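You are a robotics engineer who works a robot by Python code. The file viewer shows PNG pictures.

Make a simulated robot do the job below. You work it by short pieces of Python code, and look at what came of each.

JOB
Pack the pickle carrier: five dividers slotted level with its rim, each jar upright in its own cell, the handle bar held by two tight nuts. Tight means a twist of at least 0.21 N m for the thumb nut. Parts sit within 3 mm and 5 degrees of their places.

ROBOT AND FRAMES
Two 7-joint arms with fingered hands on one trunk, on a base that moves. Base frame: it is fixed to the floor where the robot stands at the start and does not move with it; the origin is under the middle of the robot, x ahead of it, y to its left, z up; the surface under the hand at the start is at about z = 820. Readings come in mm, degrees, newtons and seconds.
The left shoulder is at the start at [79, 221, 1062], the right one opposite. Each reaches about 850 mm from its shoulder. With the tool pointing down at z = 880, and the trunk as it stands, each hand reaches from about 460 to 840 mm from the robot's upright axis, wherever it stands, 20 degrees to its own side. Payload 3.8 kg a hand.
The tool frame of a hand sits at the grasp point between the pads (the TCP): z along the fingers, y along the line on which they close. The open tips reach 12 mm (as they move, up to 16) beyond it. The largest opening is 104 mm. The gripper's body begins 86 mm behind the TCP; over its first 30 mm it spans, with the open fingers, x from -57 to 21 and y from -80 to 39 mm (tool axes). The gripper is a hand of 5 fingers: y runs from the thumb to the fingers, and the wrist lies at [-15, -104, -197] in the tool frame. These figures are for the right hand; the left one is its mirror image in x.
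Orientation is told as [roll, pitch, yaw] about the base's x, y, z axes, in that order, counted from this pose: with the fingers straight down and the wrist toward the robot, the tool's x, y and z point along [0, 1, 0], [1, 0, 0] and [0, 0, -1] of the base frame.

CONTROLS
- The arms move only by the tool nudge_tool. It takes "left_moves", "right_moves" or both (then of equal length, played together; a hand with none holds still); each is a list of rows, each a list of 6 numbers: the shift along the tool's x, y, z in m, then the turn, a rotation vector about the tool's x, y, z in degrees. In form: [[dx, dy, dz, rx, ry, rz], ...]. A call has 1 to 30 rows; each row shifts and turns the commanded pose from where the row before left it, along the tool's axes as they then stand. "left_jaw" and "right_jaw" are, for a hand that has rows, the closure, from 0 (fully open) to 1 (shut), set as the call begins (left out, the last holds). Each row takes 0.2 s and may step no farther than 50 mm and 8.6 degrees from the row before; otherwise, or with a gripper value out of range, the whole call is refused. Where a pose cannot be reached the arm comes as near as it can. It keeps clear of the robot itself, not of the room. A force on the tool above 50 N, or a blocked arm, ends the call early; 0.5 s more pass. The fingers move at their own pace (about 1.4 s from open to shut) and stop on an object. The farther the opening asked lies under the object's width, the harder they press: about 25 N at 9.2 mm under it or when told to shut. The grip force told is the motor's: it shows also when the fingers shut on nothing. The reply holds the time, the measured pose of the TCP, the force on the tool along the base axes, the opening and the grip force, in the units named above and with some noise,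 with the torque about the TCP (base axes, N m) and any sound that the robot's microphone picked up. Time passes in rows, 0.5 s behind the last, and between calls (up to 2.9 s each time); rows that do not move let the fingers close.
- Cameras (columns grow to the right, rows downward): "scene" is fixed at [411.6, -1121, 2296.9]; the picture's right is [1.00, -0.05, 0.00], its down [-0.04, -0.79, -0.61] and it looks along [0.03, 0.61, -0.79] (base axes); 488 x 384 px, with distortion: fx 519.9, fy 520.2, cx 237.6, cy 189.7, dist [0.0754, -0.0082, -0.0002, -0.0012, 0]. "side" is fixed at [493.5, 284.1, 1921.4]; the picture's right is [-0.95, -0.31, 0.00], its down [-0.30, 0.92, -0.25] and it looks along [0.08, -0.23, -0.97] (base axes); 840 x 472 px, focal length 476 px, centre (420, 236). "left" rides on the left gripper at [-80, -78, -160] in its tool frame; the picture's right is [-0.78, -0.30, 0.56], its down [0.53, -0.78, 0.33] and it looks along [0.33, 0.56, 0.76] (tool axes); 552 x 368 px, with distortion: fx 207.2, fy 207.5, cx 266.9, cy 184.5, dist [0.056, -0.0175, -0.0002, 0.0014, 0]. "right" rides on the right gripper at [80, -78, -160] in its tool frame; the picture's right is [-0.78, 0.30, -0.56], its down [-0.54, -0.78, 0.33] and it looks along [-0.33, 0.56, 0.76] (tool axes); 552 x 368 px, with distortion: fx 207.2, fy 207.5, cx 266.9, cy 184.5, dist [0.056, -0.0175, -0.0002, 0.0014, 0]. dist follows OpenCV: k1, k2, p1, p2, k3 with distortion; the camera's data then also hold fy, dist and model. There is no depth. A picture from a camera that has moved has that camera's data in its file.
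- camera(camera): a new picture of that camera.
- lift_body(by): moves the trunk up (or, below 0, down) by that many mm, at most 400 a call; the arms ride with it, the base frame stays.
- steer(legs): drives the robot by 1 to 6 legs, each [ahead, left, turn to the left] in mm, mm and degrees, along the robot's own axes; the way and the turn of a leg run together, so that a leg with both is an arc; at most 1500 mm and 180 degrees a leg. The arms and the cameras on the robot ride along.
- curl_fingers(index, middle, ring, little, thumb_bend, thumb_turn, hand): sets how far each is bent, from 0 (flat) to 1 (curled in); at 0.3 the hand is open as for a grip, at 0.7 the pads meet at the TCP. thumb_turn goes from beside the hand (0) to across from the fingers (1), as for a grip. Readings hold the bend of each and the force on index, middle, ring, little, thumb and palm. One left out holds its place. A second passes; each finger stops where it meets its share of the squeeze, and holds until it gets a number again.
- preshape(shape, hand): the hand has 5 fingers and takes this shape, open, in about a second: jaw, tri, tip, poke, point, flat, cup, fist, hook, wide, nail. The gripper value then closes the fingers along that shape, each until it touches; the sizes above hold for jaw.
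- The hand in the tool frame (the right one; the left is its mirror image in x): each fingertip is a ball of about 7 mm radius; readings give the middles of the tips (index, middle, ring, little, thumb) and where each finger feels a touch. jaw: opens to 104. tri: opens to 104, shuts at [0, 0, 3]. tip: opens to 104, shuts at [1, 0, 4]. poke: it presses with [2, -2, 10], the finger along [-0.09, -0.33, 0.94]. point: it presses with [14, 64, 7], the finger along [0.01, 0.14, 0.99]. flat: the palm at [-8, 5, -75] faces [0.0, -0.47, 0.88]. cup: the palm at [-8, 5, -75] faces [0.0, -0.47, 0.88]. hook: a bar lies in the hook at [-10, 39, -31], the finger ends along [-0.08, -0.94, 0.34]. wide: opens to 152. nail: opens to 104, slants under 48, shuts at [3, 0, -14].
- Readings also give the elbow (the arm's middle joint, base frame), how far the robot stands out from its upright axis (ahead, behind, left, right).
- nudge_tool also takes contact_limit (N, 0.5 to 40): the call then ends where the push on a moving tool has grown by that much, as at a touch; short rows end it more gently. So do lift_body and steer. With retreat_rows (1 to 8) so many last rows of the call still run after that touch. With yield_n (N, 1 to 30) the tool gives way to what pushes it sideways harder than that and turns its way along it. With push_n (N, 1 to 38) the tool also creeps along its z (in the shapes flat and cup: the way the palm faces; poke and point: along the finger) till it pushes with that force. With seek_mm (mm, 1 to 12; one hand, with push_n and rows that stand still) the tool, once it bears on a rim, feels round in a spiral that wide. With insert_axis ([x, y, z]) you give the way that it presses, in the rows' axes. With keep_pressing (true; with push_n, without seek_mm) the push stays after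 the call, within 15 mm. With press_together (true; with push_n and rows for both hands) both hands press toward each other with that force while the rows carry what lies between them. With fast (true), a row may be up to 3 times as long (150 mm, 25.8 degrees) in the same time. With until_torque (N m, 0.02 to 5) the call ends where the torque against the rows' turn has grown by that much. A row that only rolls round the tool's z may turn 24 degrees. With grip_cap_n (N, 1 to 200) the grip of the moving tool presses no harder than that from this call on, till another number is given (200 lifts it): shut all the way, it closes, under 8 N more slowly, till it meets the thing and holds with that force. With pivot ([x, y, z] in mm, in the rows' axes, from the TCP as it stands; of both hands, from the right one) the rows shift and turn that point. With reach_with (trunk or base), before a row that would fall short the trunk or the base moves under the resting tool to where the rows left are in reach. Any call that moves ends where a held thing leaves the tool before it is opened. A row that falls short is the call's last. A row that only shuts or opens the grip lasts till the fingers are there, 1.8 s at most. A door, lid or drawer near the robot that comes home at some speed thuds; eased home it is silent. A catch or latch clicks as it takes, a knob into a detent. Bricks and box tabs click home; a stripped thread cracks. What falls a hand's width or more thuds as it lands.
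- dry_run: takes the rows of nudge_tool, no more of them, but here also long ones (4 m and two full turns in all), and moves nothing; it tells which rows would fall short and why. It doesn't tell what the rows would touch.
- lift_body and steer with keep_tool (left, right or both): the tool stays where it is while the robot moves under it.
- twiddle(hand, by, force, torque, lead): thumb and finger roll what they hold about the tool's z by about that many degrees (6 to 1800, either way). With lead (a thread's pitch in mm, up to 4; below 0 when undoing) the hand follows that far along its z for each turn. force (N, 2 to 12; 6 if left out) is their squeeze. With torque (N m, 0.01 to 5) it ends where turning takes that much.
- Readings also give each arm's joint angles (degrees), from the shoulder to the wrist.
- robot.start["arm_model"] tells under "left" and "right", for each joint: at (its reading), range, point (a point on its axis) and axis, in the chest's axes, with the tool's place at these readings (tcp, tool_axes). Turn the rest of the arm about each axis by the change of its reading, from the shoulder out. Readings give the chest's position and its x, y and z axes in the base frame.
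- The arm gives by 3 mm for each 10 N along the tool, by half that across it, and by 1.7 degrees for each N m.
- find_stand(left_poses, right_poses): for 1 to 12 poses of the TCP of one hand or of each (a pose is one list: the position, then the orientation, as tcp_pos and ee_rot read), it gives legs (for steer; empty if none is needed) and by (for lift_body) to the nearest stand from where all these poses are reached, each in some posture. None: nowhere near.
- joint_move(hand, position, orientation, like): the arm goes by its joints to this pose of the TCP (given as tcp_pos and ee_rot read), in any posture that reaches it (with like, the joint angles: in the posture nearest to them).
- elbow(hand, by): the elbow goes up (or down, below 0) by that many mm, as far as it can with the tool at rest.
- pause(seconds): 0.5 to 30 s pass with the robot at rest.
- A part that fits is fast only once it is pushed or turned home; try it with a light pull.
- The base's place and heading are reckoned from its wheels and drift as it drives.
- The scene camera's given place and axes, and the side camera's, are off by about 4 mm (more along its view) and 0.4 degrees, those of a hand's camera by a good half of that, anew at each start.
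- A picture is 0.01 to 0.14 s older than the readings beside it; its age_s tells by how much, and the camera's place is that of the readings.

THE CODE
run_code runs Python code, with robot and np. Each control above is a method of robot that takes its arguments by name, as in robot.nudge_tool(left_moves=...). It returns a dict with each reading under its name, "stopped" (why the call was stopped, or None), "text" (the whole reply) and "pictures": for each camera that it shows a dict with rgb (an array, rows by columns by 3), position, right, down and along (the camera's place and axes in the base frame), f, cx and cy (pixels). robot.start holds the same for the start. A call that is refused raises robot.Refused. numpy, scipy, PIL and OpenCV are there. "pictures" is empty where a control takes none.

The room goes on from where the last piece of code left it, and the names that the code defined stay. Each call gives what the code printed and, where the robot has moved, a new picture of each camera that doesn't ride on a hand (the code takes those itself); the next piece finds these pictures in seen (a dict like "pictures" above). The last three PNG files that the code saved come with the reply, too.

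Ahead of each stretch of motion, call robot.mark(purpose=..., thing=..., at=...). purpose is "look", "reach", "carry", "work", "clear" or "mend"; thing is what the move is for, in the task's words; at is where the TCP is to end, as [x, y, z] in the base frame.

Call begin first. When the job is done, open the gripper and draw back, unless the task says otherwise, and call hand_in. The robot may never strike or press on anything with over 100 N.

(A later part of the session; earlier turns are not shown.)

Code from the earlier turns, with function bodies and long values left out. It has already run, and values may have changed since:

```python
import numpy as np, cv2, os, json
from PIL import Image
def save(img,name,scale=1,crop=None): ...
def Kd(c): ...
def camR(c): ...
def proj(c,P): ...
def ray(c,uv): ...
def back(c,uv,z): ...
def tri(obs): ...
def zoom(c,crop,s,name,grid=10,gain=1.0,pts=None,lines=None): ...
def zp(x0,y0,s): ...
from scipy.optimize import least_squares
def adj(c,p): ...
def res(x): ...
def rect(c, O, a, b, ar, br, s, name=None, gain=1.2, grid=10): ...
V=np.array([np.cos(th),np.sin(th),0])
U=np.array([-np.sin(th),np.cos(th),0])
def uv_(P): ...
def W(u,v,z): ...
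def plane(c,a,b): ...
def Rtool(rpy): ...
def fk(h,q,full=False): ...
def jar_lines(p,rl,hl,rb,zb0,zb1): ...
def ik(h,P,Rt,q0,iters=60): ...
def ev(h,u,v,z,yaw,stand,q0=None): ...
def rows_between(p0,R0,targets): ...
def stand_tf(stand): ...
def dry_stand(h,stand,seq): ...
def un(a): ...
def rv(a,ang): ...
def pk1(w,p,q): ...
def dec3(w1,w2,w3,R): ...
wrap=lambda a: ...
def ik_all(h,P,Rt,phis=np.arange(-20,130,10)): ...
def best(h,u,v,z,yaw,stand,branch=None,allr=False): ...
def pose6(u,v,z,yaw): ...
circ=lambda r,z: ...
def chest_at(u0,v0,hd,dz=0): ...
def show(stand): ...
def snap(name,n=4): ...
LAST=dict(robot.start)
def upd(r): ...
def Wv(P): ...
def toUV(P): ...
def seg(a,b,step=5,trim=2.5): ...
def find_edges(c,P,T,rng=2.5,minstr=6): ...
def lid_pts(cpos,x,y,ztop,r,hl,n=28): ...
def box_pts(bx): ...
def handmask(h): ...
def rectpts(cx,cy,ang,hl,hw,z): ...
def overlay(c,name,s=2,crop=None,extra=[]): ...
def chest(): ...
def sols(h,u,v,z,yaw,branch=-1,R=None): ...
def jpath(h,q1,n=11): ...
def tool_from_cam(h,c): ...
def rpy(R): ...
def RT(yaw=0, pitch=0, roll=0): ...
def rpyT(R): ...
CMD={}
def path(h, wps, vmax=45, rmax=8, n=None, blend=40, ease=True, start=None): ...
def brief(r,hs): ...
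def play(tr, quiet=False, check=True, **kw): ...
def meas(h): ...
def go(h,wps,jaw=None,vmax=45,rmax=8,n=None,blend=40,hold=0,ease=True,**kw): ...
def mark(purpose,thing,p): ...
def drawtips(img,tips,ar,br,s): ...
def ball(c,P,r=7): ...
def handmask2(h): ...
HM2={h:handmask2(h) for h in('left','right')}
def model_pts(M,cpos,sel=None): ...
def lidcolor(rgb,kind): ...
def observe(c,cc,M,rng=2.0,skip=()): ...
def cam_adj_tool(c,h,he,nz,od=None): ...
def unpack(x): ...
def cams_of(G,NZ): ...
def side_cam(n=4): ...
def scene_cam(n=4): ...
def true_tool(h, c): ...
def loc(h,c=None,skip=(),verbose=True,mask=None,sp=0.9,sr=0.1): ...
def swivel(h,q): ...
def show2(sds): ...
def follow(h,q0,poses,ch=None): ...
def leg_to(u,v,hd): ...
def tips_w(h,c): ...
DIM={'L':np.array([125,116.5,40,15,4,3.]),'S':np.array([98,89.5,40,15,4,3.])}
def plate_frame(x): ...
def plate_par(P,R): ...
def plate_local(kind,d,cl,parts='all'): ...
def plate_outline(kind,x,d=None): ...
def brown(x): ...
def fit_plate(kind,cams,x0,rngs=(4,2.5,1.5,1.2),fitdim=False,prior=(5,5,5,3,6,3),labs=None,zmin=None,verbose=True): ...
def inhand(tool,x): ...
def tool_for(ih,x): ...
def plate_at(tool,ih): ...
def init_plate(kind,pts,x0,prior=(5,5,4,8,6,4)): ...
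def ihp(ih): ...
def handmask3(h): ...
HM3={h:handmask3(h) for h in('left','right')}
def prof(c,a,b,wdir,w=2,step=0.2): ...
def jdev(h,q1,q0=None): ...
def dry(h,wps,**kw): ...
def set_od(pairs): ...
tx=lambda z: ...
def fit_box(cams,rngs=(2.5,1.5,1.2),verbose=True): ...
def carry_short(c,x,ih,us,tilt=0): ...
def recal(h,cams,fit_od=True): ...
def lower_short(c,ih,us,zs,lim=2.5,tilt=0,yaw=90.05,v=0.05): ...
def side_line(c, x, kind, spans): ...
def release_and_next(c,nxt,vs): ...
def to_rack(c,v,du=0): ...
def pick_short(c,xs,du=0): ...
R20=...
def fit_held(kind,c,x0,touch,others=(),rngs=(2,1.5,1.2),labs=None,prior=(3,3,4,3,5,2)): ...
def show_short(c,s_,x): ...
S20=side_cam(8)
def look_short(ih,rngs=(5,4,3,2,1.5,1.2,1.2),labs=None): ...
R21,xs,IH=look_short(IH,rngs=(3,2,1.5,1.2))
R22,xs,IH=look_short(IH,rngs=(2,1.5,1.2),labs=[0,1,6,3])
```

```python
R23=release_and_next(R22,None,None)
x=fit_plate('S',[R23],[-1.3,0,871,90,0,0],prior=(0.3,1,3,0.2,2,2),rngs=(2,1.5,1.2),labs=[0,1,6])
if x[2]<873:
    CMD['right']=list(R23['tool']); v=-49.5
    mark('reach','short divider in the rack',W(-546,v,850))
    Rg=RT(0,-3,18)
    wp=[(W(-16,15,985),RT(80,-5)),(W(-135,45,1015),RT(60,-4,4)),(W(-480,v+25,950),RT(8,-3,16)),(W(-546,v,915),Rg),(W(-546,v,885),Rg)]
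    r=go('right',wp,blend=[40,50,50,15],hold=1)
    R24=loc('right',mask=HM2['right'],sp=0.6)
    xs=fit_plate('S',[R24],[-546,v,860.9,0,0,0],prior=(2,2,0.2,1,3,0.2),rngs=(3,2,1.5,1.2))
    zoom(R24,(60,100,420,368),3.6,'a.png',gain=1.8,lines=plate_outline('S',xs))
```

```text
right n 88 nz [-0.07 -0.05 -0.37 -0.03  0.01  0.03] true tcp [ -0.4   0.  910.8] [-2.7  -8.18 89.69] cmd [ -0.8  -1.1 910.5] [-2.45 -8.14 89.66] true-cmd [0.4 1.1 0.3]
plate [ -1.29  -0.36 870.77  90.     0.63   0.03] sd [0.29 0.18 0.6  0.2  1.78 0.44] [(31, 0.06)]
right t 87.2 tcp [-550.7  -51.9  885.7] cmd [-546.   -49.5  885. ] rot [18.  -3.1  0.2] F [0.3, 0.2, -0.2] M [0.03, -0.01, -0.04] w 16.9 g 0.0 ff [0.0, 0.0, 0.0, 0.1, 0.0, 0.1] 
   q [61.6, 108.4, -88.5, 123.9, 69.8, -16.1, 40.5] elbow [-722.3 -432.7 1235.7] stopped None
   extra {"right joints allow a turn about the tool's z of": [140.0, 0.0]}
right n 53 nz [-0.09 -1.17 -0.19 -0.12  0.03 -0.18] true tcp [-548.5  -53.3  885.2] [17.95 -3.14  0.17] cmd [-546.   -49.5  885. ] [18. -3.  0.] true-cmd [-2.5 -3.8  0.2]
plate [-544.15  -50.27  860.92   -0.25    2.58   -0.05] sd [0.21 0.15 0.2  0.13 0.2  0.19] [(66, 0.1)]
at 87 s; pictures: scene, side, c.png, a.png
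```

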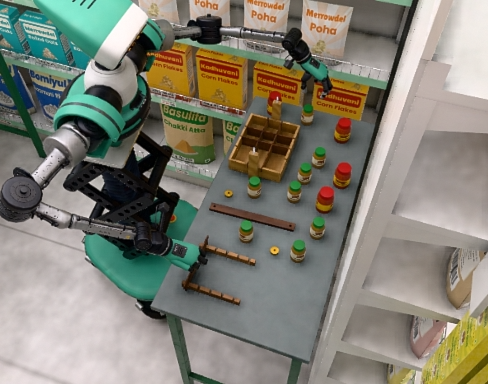

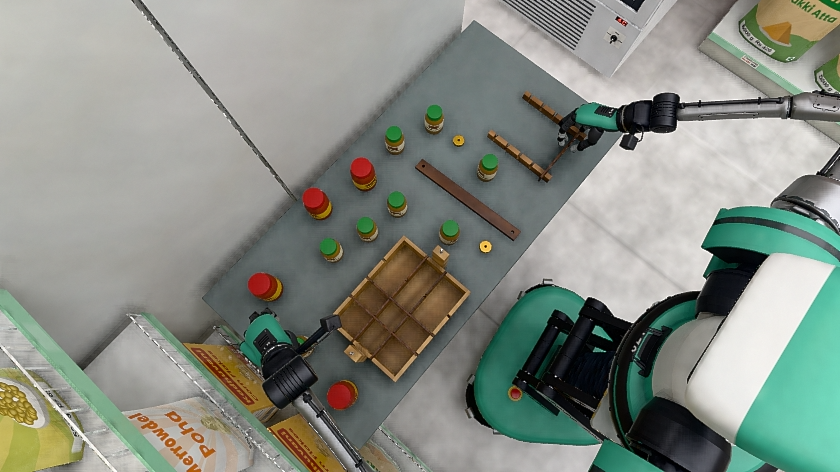

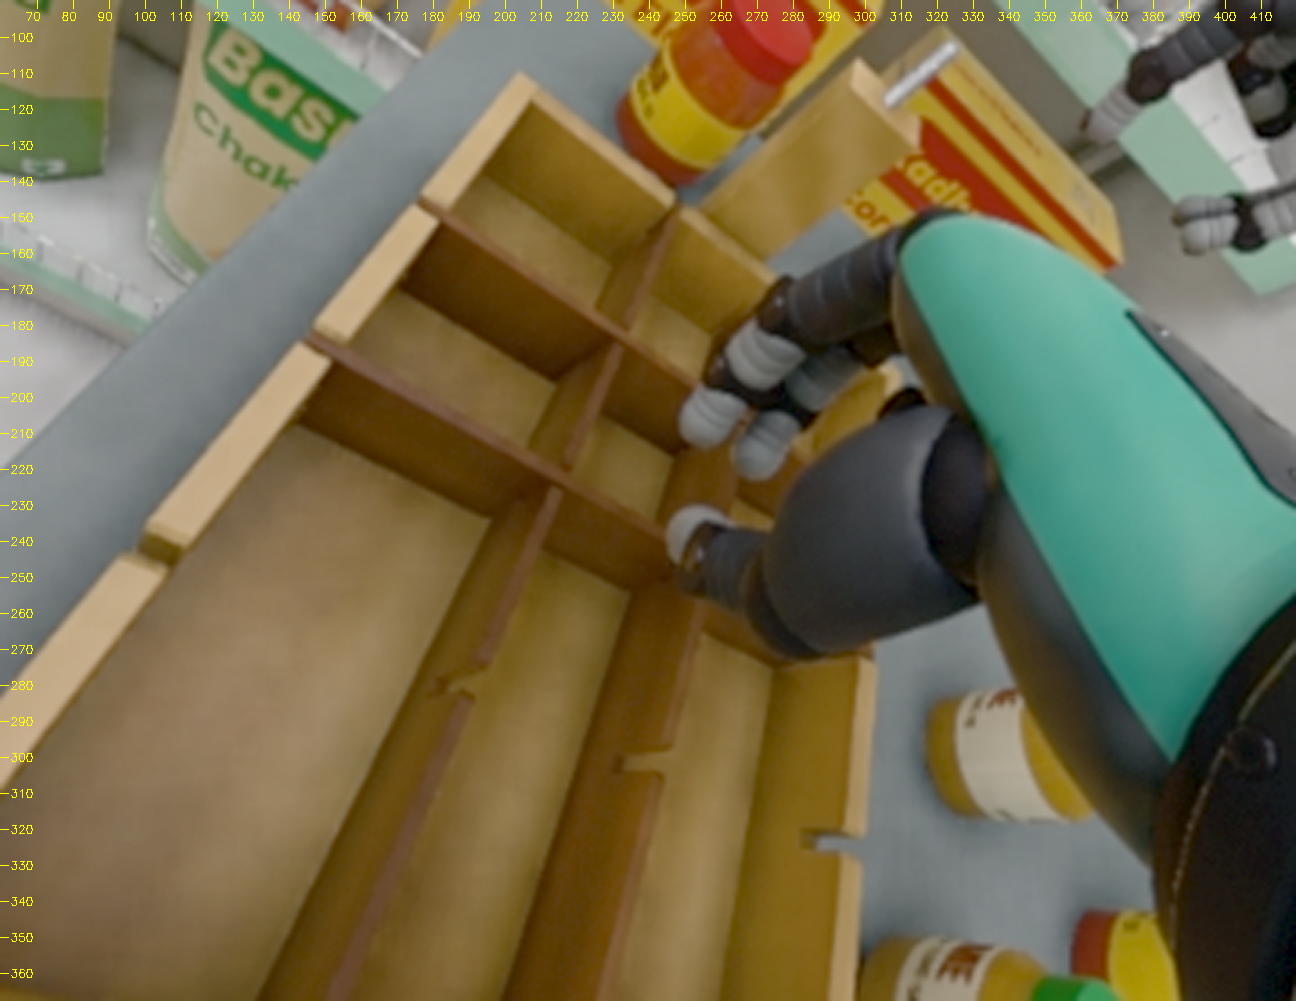

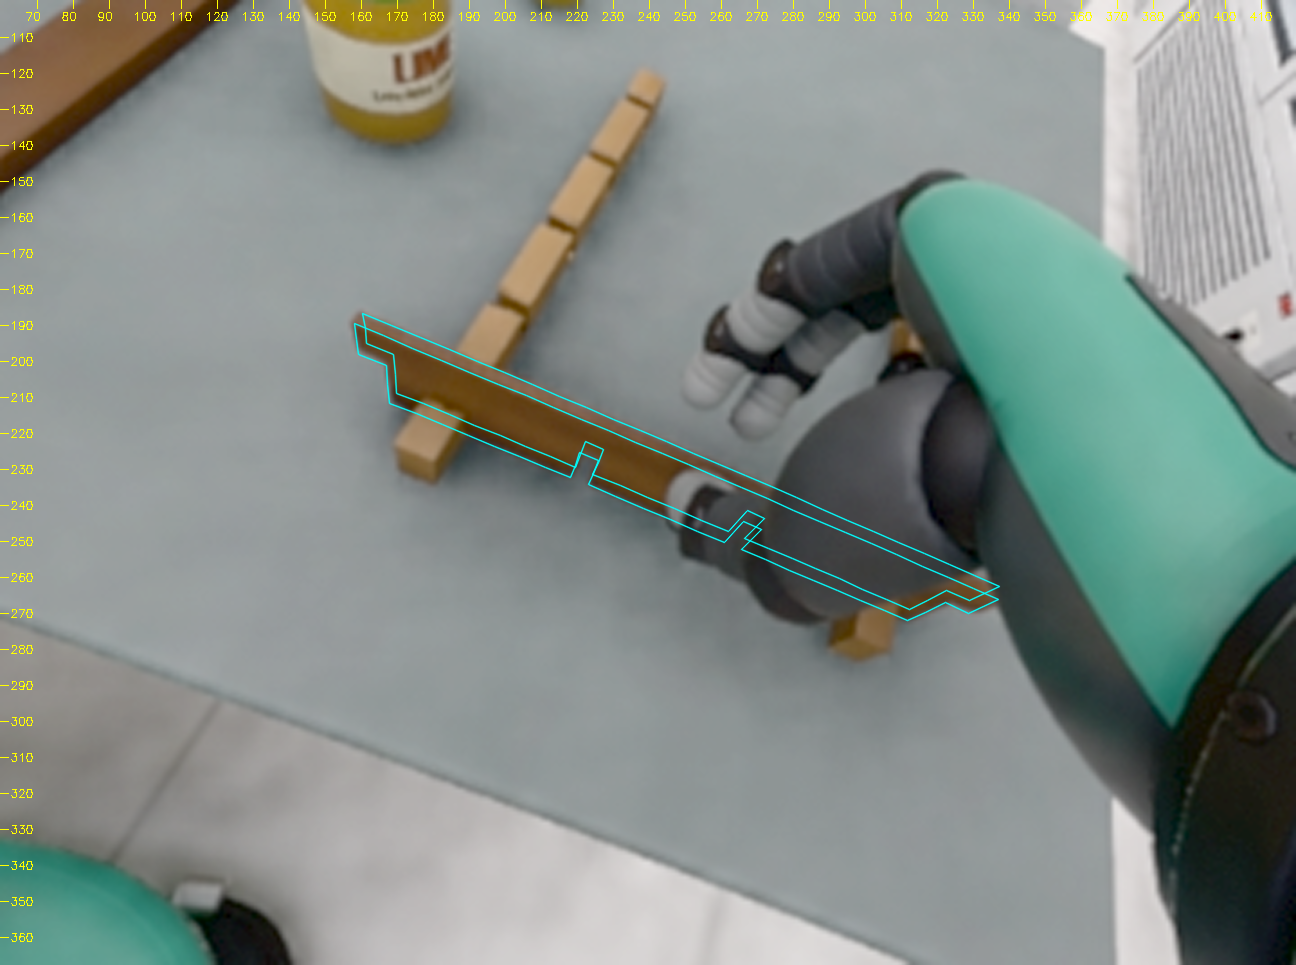

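```python
CMD['right']=list(R24['tool']); Rg=RT(xs[3],-3,18); u=xs[0]-1.5; v=xs[1]+0.3
ih=inhand((W(u,v,850),Rg),[xs[0],v,861,xs[3],4,0])
def carry_wps(p,R,x,ih,us):
    return [(p+[0,0,45],R),tool_for(ih,[x[0]+35,x[1]+40,968,6,3,0]),tool_for(ih,[-185,125,968,58,1,0]),tool_for(ih,[-75,95,958,86,0,0]),tool_for(ih,[us,8,940,90,0,0]),tool_for(ih,[us,0,921,90,0,0])]
wp=[(W(u,v,850),Rg)]+carry_wps(W(u,v,850),Rg,xs,ih,-55.2)+[tool_for(ih,[-55.2,0,880,90,0,0])]
print(dry('right',wp,blend=[0,20,60,50,30,10,0]))
for q,e,el in follow('right',LAST['right_joint angles'],path('right',wp,vmax=15,rmax=3,blend=[0,20,60,50,30,10,0]))[::5]: print(np.round(q),round(e,1),el)
```

```text
(20, 'every row is in reach')
[ 63. 107. -91. 124.  64. -16.  46.] 0.0 [-724.2 -427.1 1229.5]
[ 63. 108. -87. 125.  68. -19.  44.] 0.0 [-723.7 -429.  1232.5]
[ 65. 103. -77. 124.  80. -29.  34.] 0.0 [-725.  -405.2 1222. ]
[ 67.  90. -74. 119.  85. -35.  25.] 0.0 [-717.9 -346.3 1191.3]
[ 69.  75. -72. 110.  89. -41.  16.] 0.0 [-692.3 -283.3 1161.4]
[ 72.  60. -72.  98.  93. -46.   4.] 0.0 [-647.2 -223.7 1138.8]
[ 75.  43. -71.  82.  99. -52.  -9.] 0.0 [-582.  -173.  1125.4]
[ 77.  27. -70.  63. 105. -59. -26.] 0.0 [-503.  -140.3 1122.3]
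[ 80.  10. -69.  41. 109. -69. -44.] 0.0 [-418.6 -129.7 1130.4]
[ 79.   4. -69.  38. 110. -73. -50.] 0.1 [-385.6 -134.1 1127.1]
[ 73.  11. -73.  60. 107. -66. -41.] 0.0 [-426.8 -139.9 1096. ]
at 87 s; pictures: scene, side
```

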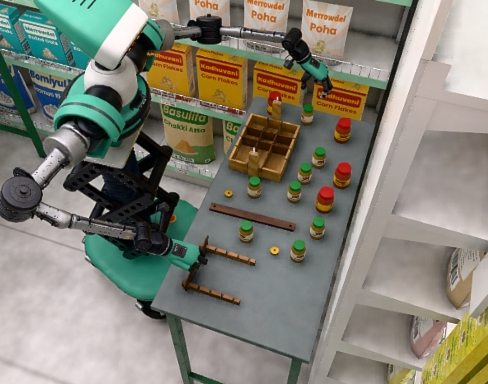

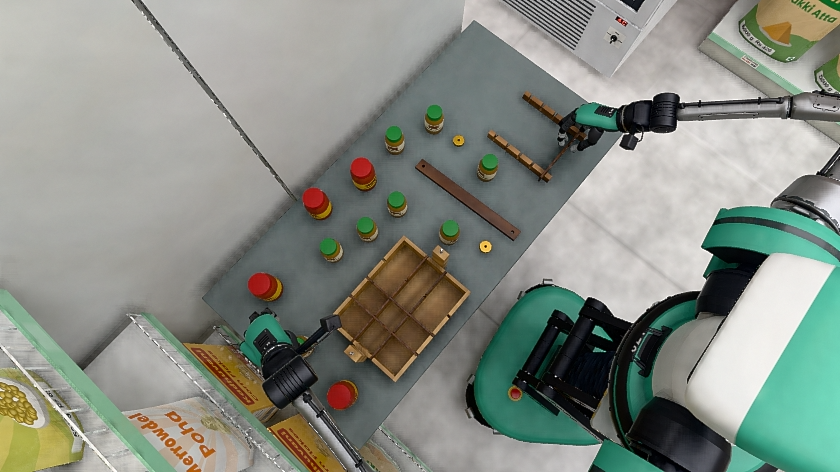

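```python
r=go('right',[(W(u,v,872),Rg),(W(u,v,850),Rg)],blend=6,vmax=12,quiet=True)
r=play({'right':[tuple(CMD['right'])]},right_jaw=1.0,grip_cap_n=10); print(r['right_fingertips'])
R25=loc('right',mask=HM3['right'],sp=0.6)
xs=fit_held('S',R25,np.r_[xs[0],toUV(R25['tool'][0])[0][1],861.5,xs[3],4,0],r['right_touch'],rngs=(3,2,1.5,1.2),prior=(2,2,2,2,3,0.5)); IH=inhand(R25['tool'],xs)
CMD['right']=list(R25['tool']); p,R=CMD['right']
wp=[(p+[0,0,45],R),tool_for(IH,[xs[0]+35,xs[1]+45,968,6,3,0]),tool_for(IH,[-200,132,968,58,1,0]),tool_for(IH,[-80,105,958,84,0,0]),tool_for(IH,[-55.2,8,940,90,0,0]),tool_for(IH,[-55.2,0,921,90,0,0])]
t=[(p+[0,0,7],R)]+path('right',wp,blend=[20,60,50,30,10])
def postgap(t,ih,hl):
    m=1e9
    for T in t:
        P,R=plate_frame(plate_at(T,ih)); q=toUV(P+np.linspace(-hl,hl,41)[:,None]*R[:,1])
        m=min(m,np.hypot(np.maximum(np.abs(q[:,0]+136.3)-9,0),np.maximum(np.abs(q[:,1])-16,0)).min())
    return m
print('gap to post',postgap(path('right',wp,vmax=8,rmax=2,blend=[20,60,50,30,10]),IH,99))
if r['right_finger forces'][4]>3 and postgap(t,IH,99)>15:
    mark('carry','short divider',tool_for(IH,[-55.2,0,871.4,90,0,0])[0])
    r=play({'right':t+[t[-1]]})
    R26,xs,IH=look_short(IH)
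```

```text
right t 89.9 tcp [-547.3  -48.   851.2] cmd [-545.6  -50.   850. ] rot [18.  -3.  -0.2] F [-0.9, 1.0, -0.8] M [-0.01, -0.02, -0.05] w 2.9 g 10.2 ff [3.8, 3.4, 0.0, 0.0, 8.5, 0.0] 
   q [64.3, 103.3, -95.6, 120.4, 54.3, -13.9, 53.9] elbow [-723.2 -411.8 1216.7] stopped None
   extra {'left_mean force': [0.28, -0.13, 0.16], 'right_mean force': [-0.61, -0.01, 0.24], 'right_touch': [[8.4, 1.1, 3.5], [-7.7, 0.4, 2.2], None, None, [0.5, -3.5, 3.0]], "right joints allow a turn about the tool's z of": [140.0, 0.0]}
[[8.7, 6.5, 3.2], [-8.0, 4.5, 3.3], [-25.2, -6.8, -58.1], [-36.7, -8.1, -65.1], [-1.0, -8.8, 3.0]]
right n 39 nz [ 0.05 -1.09 -0.47 -0.09  0.05 -0.11] true tcp [-545.1  -47.8  849.2] [17.94 -3.02 -0.35] cmd [-545.6  -50.   850. ] [18.   -3.   -0.25] true-cmd [ 0.5  2.1 -0.8]
held [-544.77  -47.21  862.49   -0.33    6.56    0.05] [(66, 0.14)] in hand [  4.4    1.33  12.47   0.02   9.59 -17.89]
gap to post 17.16289687457392
right t 94.2 tcp [-55.1   1.2 910.1] cmd [-54.3   0.4 907.7] rot [18.1 -9.5 89.8] F [-0.8, 0.6, -0.4] M [-0.02, 0.02, 0.0] w 0.9 g 10.2 ff [4.1, 4.4, 0.0, 0.0, 8.5, 0.0] 
   q [71.7, 13.3, -72.2, 62.3, 108.5, -64.3, -42.8] elbow [-436.1 -141.1 1089.2] stopped None
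   extra {'right_touch': [[9.1, 1.3, 3.1], [-7.8, 1.0, 2.9], None, None, [0.1, -3.0, 2.9]], "right joints allow a turn about the tool's z of": [160.0, -30.0]}
right n 140 nz [ 0.78 -0.72  0.09 -0.1  -0.02  0.03] true tcp [-53.6   1.5 910.1] [18.11 -9.33 89.87] cmd [-54.3   0.4 907.7] [17.89 -9.58 89.98] true-cmd [0.8 1.2 2.3]
held [-54.25   1.24 923.36  90.69  -0.81  -0.83] [(64, 0.12), (10, 0.45)] in hand [  4.39   1.46  12.48   1.     8.83 -18.8 ]
at 94 s; pictures: scene, side, a.png, b.png
```

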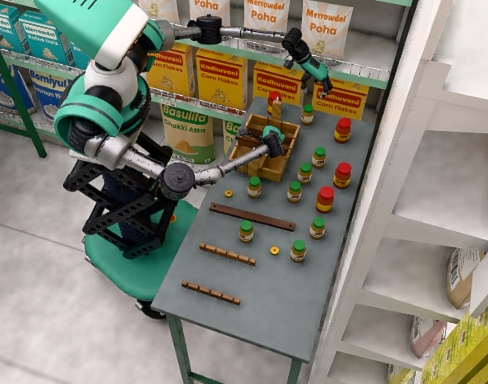

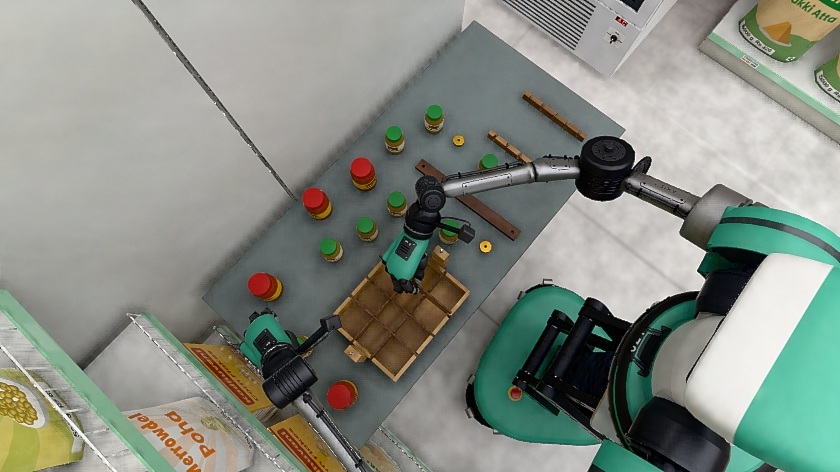

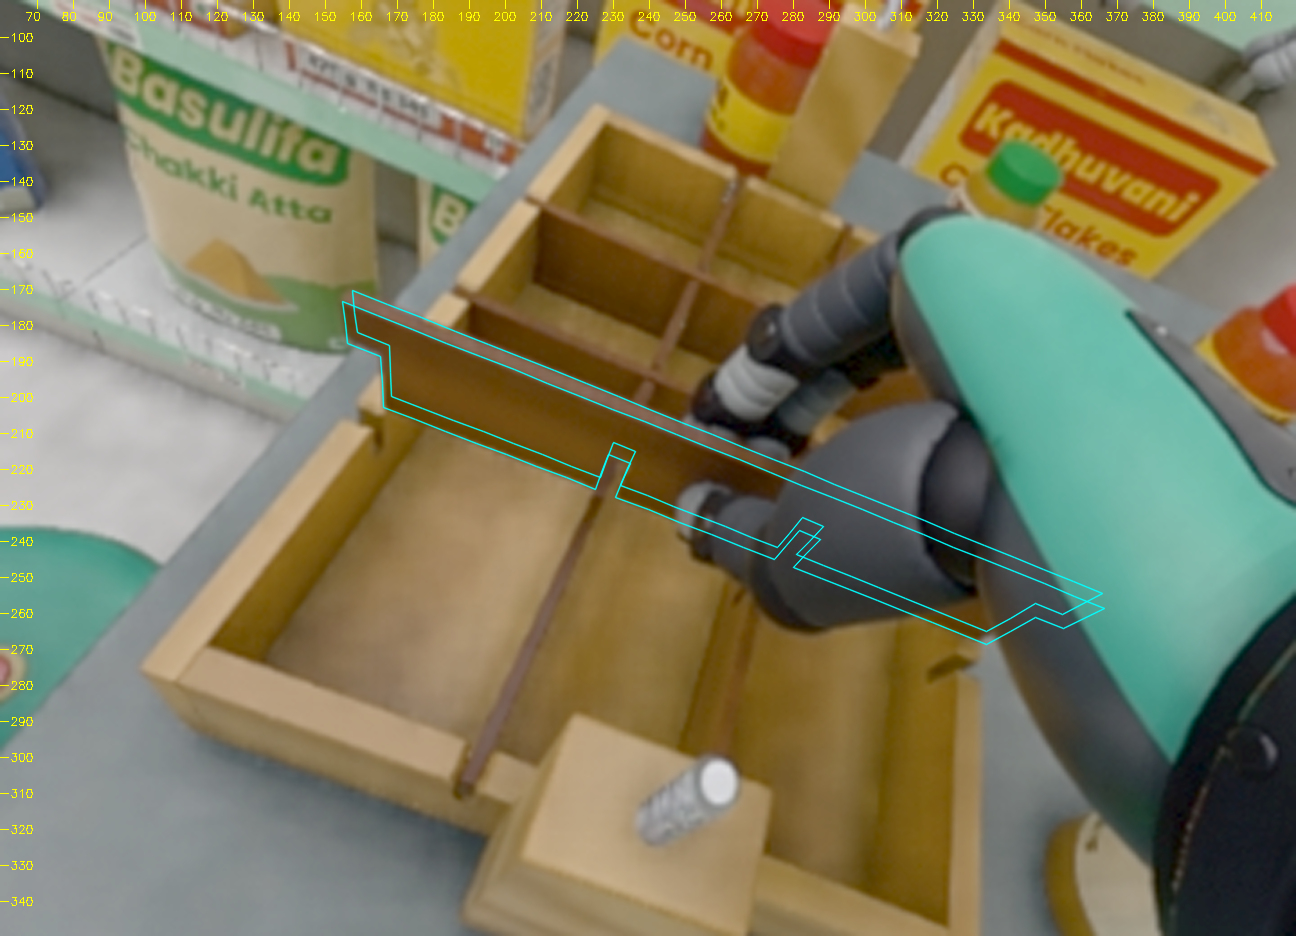

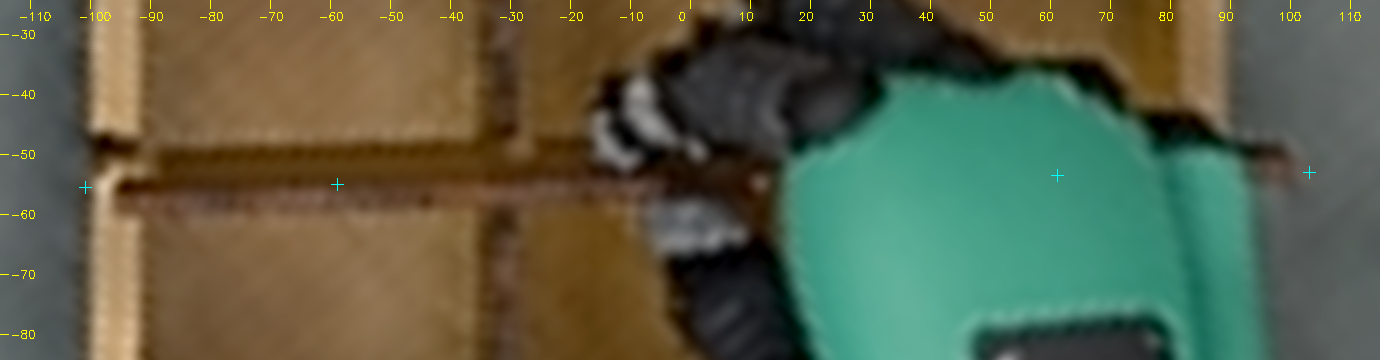

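```python
S26=side_cam(8)
xs=fit_held('S',R26,[-55.3,2.0,924.8,91.5,-1.3,1.0],LAST['right_touch'],[S26],rngs=(1.2,1.2,1.2),prior=(2,2,3,3,4,3)); show_short(R26,S26,xs)
```

```text
held [-54.31   2.52 923.13  91.93  -1.25   1.27] [(65, 0.11), (13, 0.31)] in hand [  3.11   1.37  12.67   1.91   8.68 -16.51]
at 94 s; pictures: a.png, b.png
```

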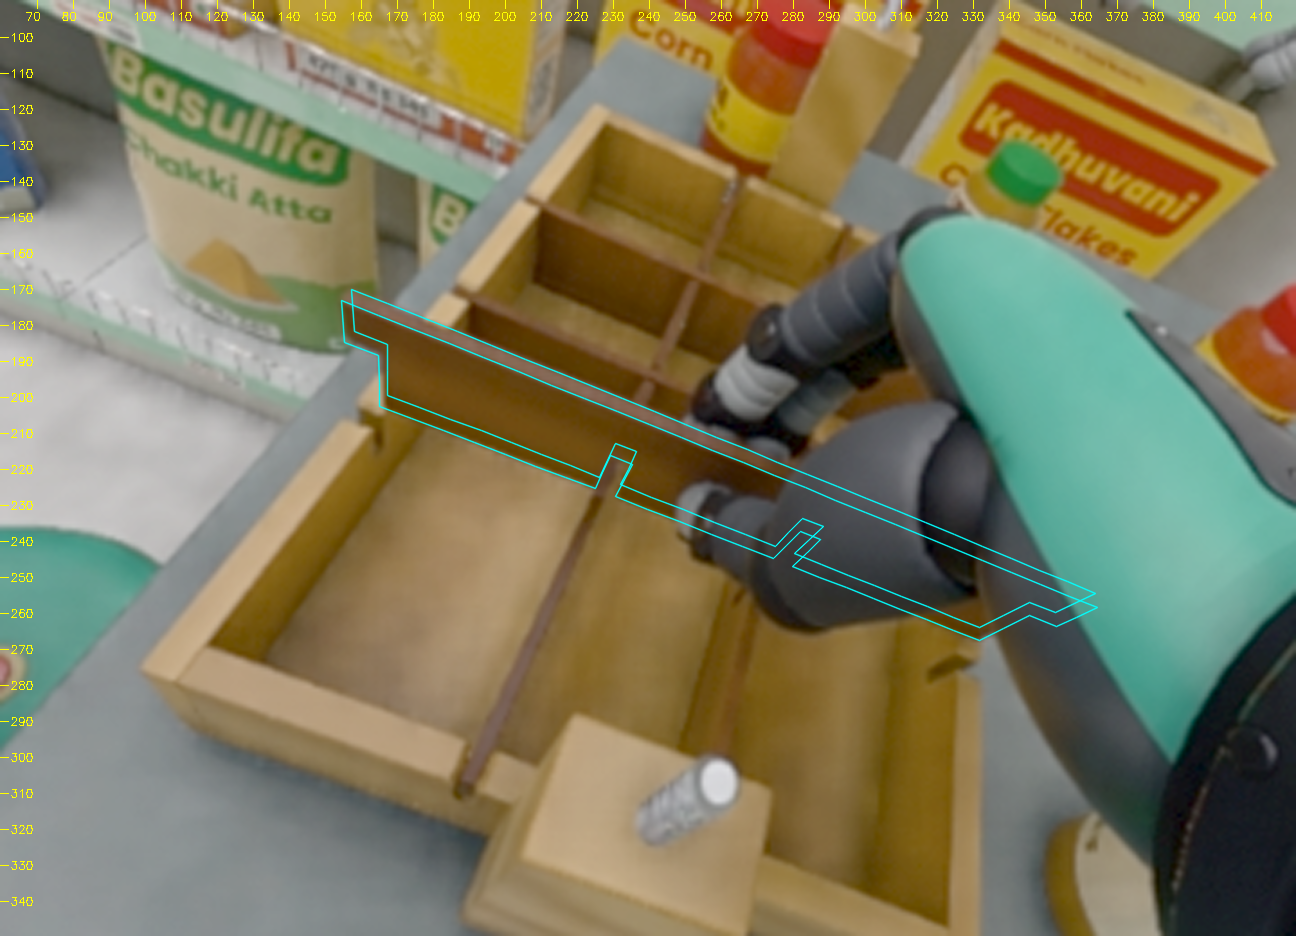

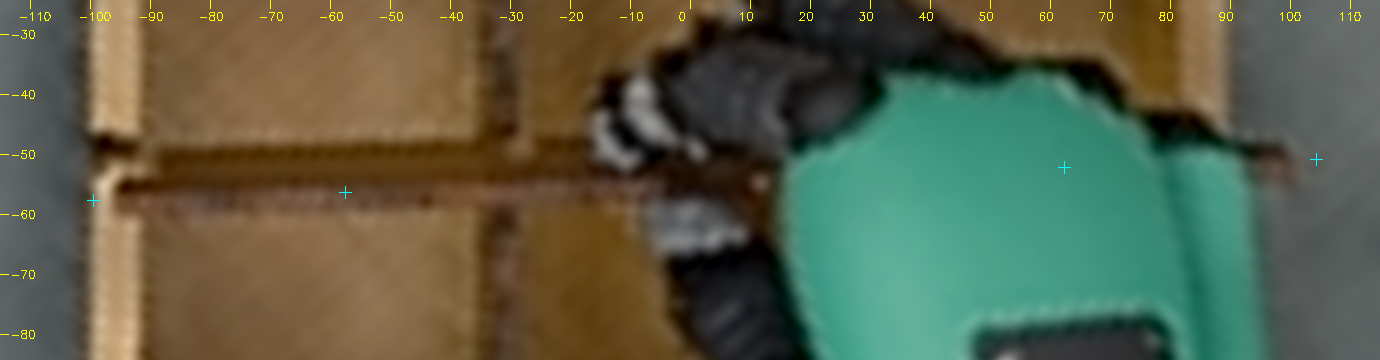

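```python
xs=np.array([-55.0,2.3,924,91.5,-1.2,1.0]); IH=inhand(R26['tool'],xs); print(uv_(R26['position']))
r=lower_short(R26,IH,-55.3,(922,917,913.5,910.5,907.5,903,898,894.5))
R27,xs,IH=look_short(IH,rngs=(1.5,1.2,1.2))
```

```text
[-159.7  -23.9 1072. ]
right t 95.7 tcp [-55.    2.7 899.6] cmd [-54.5   3.  899.3] rot [17.  -8.2 88.5] F [0.3, -0.9, -0.1] M [-0.02, -0.02, 0.04] w 1.3 g 9.4 ff [3.5, 4.7, 0.0, 0.0, 8.8, 0.0] 
   q [71.1, 13.6, -73.1, 63.4, 106.2, -62.3, -41.0] elbow [-438.  -142.6 1083.4] stopped stopped in row 5 (right hand): the force on the tool changed by as much as was asked; the commanded pose now lies on the row's line, as far along as the tool got
   extra {'right_touch': [[9.5, 0.7, 2.8], [-9.7, 1.9, 2.6], None, None, [-0.3, -3.5, 3.8]], "right joints allow a turn about the tool's z of": [160.0, -30.0], 'stopped in row 5 (right hand)': "the force on the tool changed by as much as was asked; the commanded pose now lies on the row's line, as far along as the tool got"}
[[9.0, 6.1, 3.5], [-8.5, 6.0, 2.9], [-25.1, -3.9, -65.3], [-37.1, -5.1, -69.8], [-0.1, -7.5, 1.9]]
right n 142 nz [ 0.66 -0.39 -0.56 -0.02  0.03 -0.05] true tcp [-52.7   2.4 898.7] [16.92 -8.06 88.61] cmd [-54.5   3.  899.3] [16.9  -8.09 88.69] true-cmd [ 1.7 -0.6 -0.6]
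held [-52.7    2.74 912.34  92.16   2.22  -1.65] [(37, 0.15), (12, 0.18)] in hand [  3.63   1.95  13.02   3.94  11.41 -18.02]
at 96 s; pictures: scene, side, a.png, b.png
```

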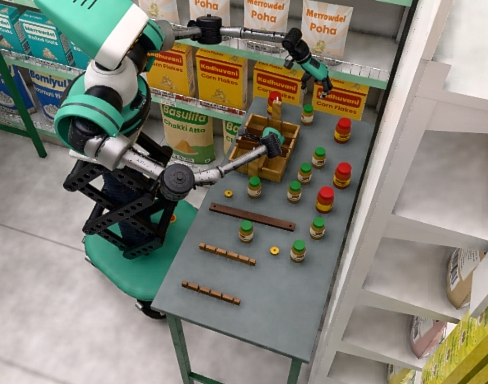

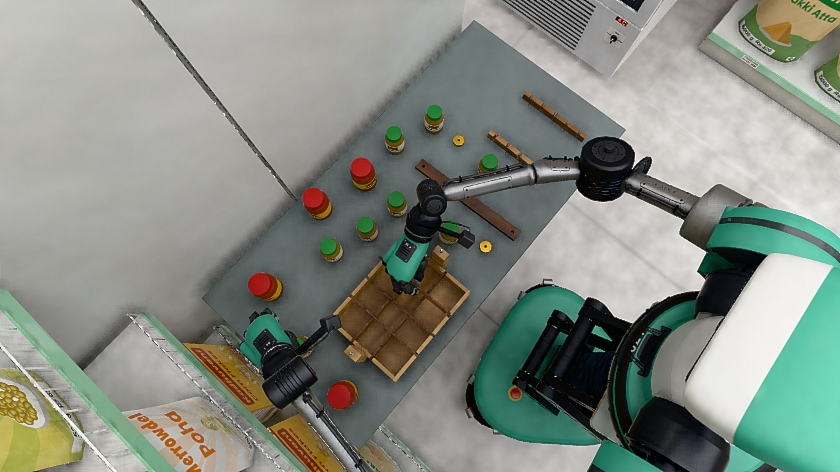

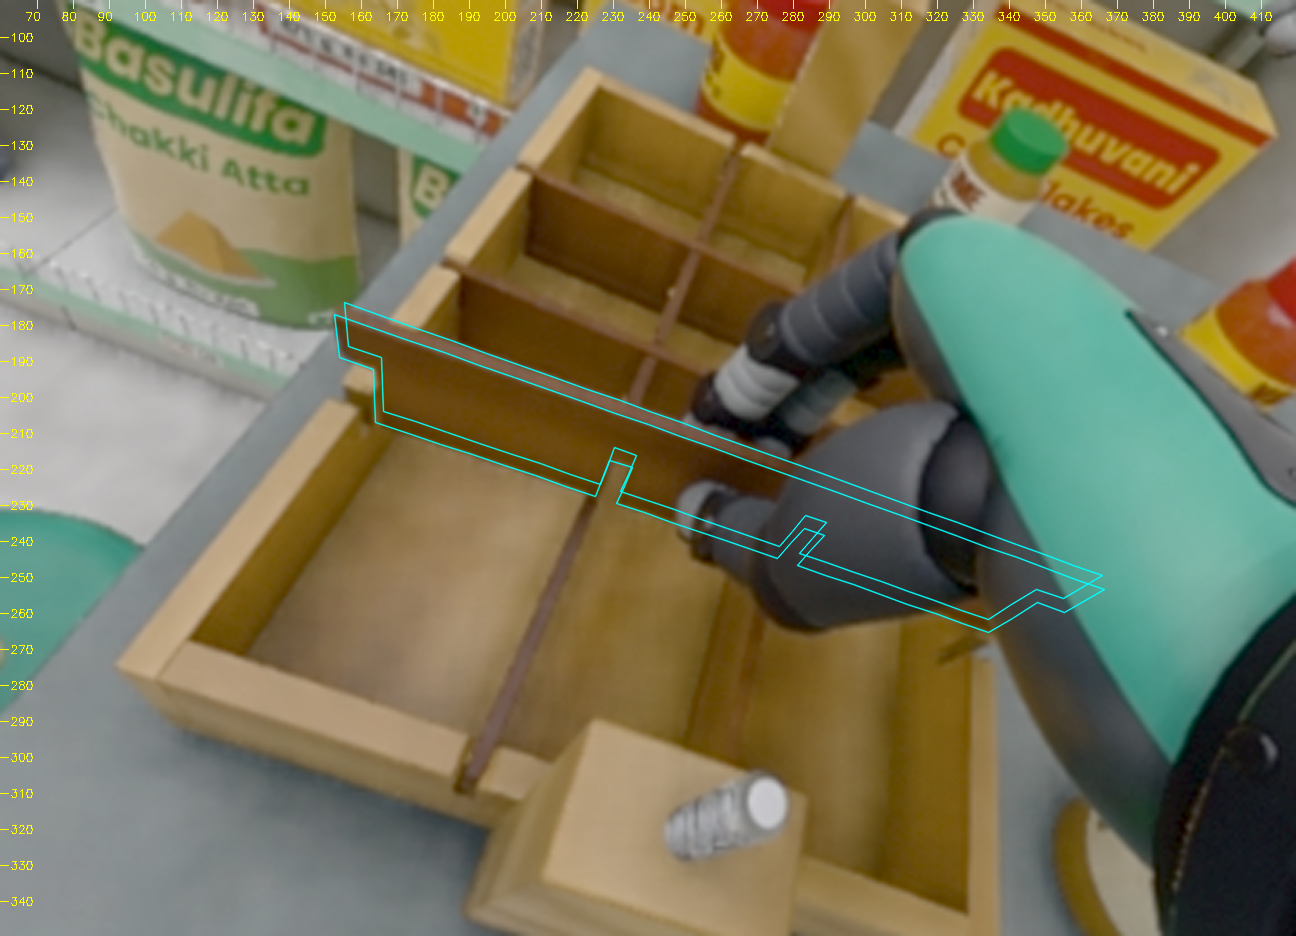

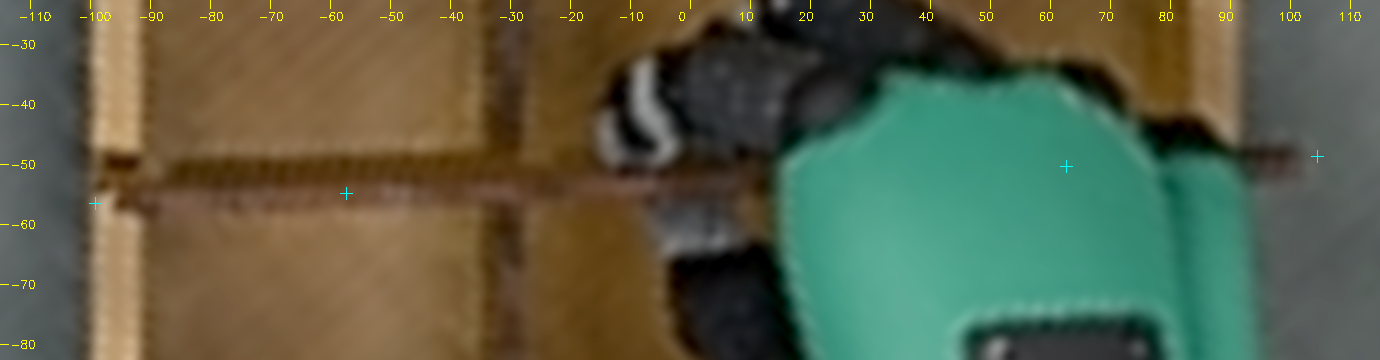

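```python
xs=np.array([-53.0,2.7,912.3,91.9,1.5,-1.2]); IH=inhand(R27['tool'],xs)
r=lower_short(R27,IH,-55.3,(913.2,913.2,912.6),lim=3,v=0.0)
R28,xs,IH=look_short(IH,rngs=(2,1.5,1.2,1.2))
```

```text
right t 96.5 tcp [-56.4  -2.4 899.4] cmd [-54.7  -0.6 899. ] rot [18.2 -9.7 86.4] F [0.5, -0.7, -1.1] M [-0.01, 0.0, -0.01] w 1.4 g 9.9 ff [3.9, 4.6, 0.1, 0.0, 8.6, 0.0] 
   q [69.6, 15.7, -72.3, 66.4, 106.5, -60.5, -39.2] elbow [-445.3 -145.2 1081.7] stopped None
   extra {'right_touch': [[8.6, 1.1, 3.6], [-8.5, 1.5, 2.5], None, None, [-0.3, -2.9, 3.1]], "right joints allow a turn about the tool's z of": [160.0, -40.0]}
[[9.0, 6.1, 3.5], [-8.5, 6.0, 2.9], [-25.1, -3.9, -65.3], [-37.1, -5.1, -69.8], [-0.7, -9.0, 1.7]]
right n 140 nz [ 1.29 -0.32 -0.19 -0.05 -0.01 -0.  ] true tcp [-55.2  -2.4 899.6] [18.32 -9.63 86.4 ] cmd [-54.7  -0.6 899. ] [18.22 -9.49 86.58] true-cmd [-0.6 -1.8  0.6]
held [-55.83  -1.61 912.99  88.72  -1.11  -1.66] [(60, 0.11), (9, 0.25)] in hand [  3.42   1.67  12.84   2.71   9.36 -19.55]
at 97 s; pictures: scene, side, a.png, b.png
```

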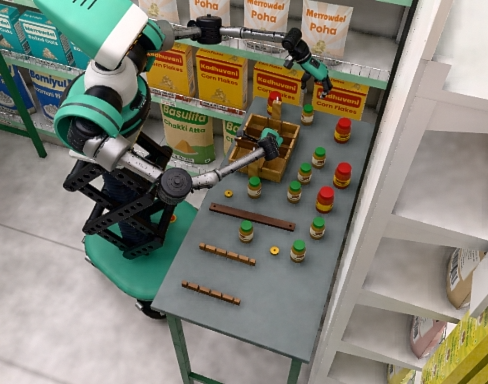

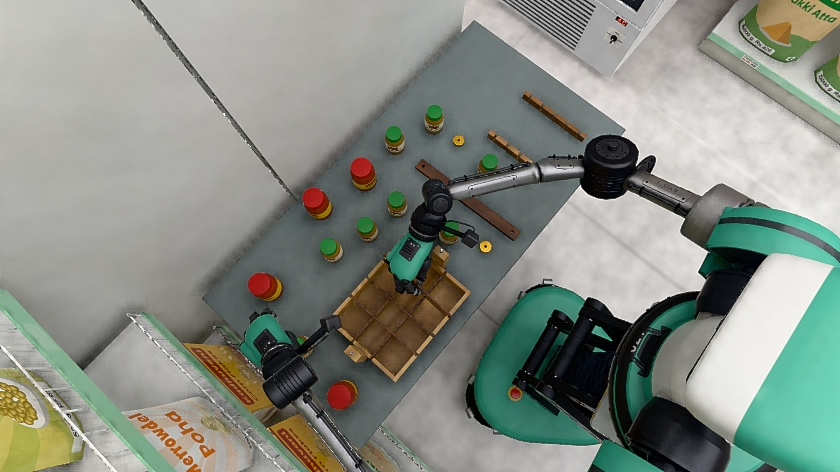

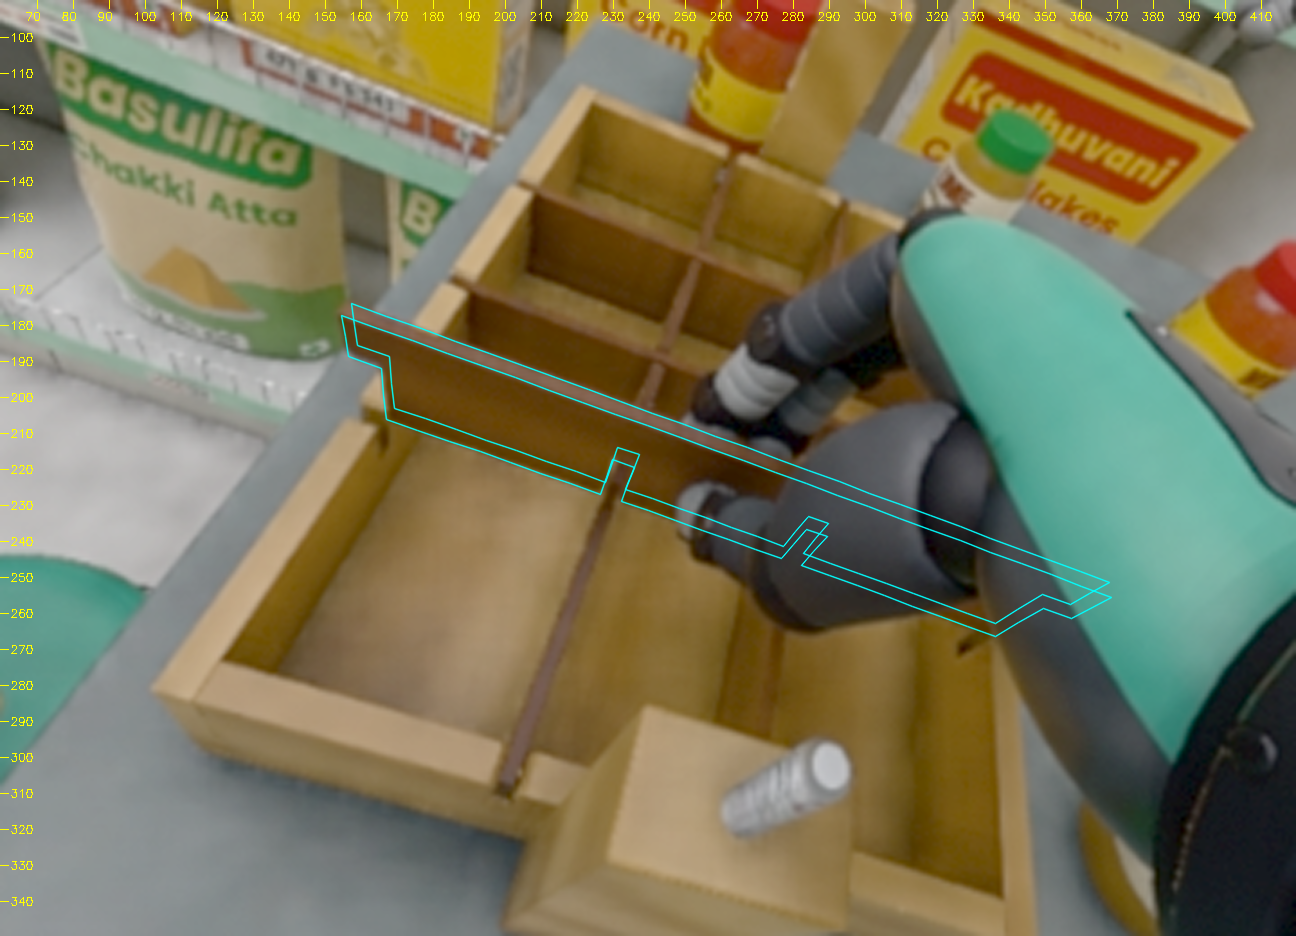

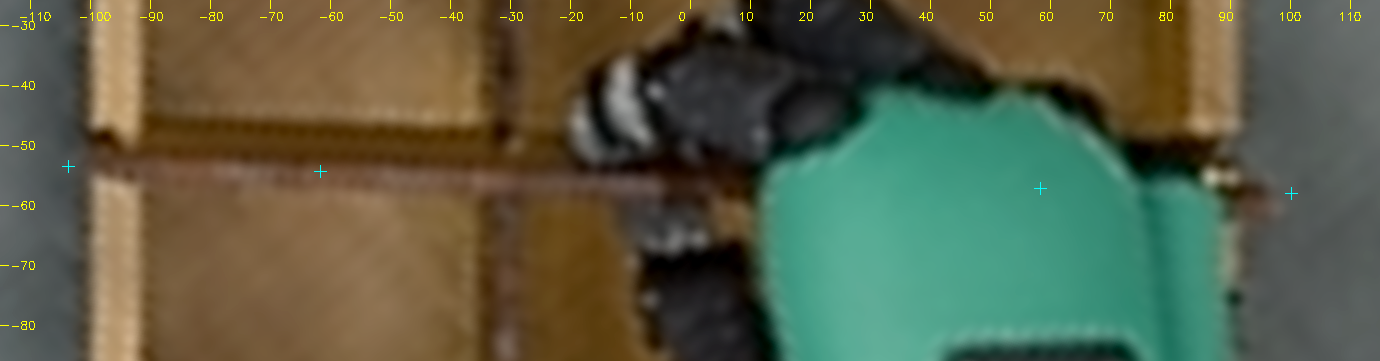

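```python
import inspect
mark('work','short divider',tool_for(IH,[-55.3,0.05,894.5,90.05,0,0])[0])
r=lower_short(R28,IH,-55.3,(913,912,909,905,900,896,894.5),lim=3.0)
R29,xs,IH2=look_short(IH,rngs=(2,1.5,1.2,1.2))
print(np.round(xs,2))
```

```text
right t 98.3 tcp [-55.7  -0.7 880.8] cmd [-55.   -1.1 881.2] rot [20.  -8.9 87.7] F [-1.1, 0.2, -0.3] M [0.01, -0.02, -0.01] w 1.4 g 10.1 ff [3.9, 4.6, 0.1, 0.0, 8.7, 0.1] 
   q [68.7, 12.3, -71.9, 59.6, 107.6, -63.2, -43.5] elbow [-427.9 -149.  1075.7] stopped None
   extra {'right_touch': [[9.2, 1.5, 1.8], [-9.4, 1.4, 2.8], None, None, [0.5, -3.2, 2.4]], "right joints allow a turn about the tool's z of": [150.0, -30.0]}
[[9.0, 6.1, 3.5], [-8.5, 6.0, 2.9], [-25.1, -3.9, -65.3], [-37.1, -5.1, -69.8], [-0.7, -9.0, 1.7]]
right n 145 nz [ 0.48 -0.4   1.46  0.   -0.06  0.07] true tcp [-54.1  -0.7 879.8] [19.97 -8.93 87.66] cmd [-55.   -1.1 881.2] [19.95 -8.44 87.46] true-cmd [ 0.9  0.4 -1.3]
held [-54.78   0.48 893.42  90.38  -0.62   0.42] [(54, 0.11), (16, 0.3)] in hand [  3.52   1.48  13.11   2.77   9.24 -19.11]
[-54.78   0.48 893.42  90.38  -0.62   0.42]
at 98 s; pictures: scene, side, a.png, b.png
```

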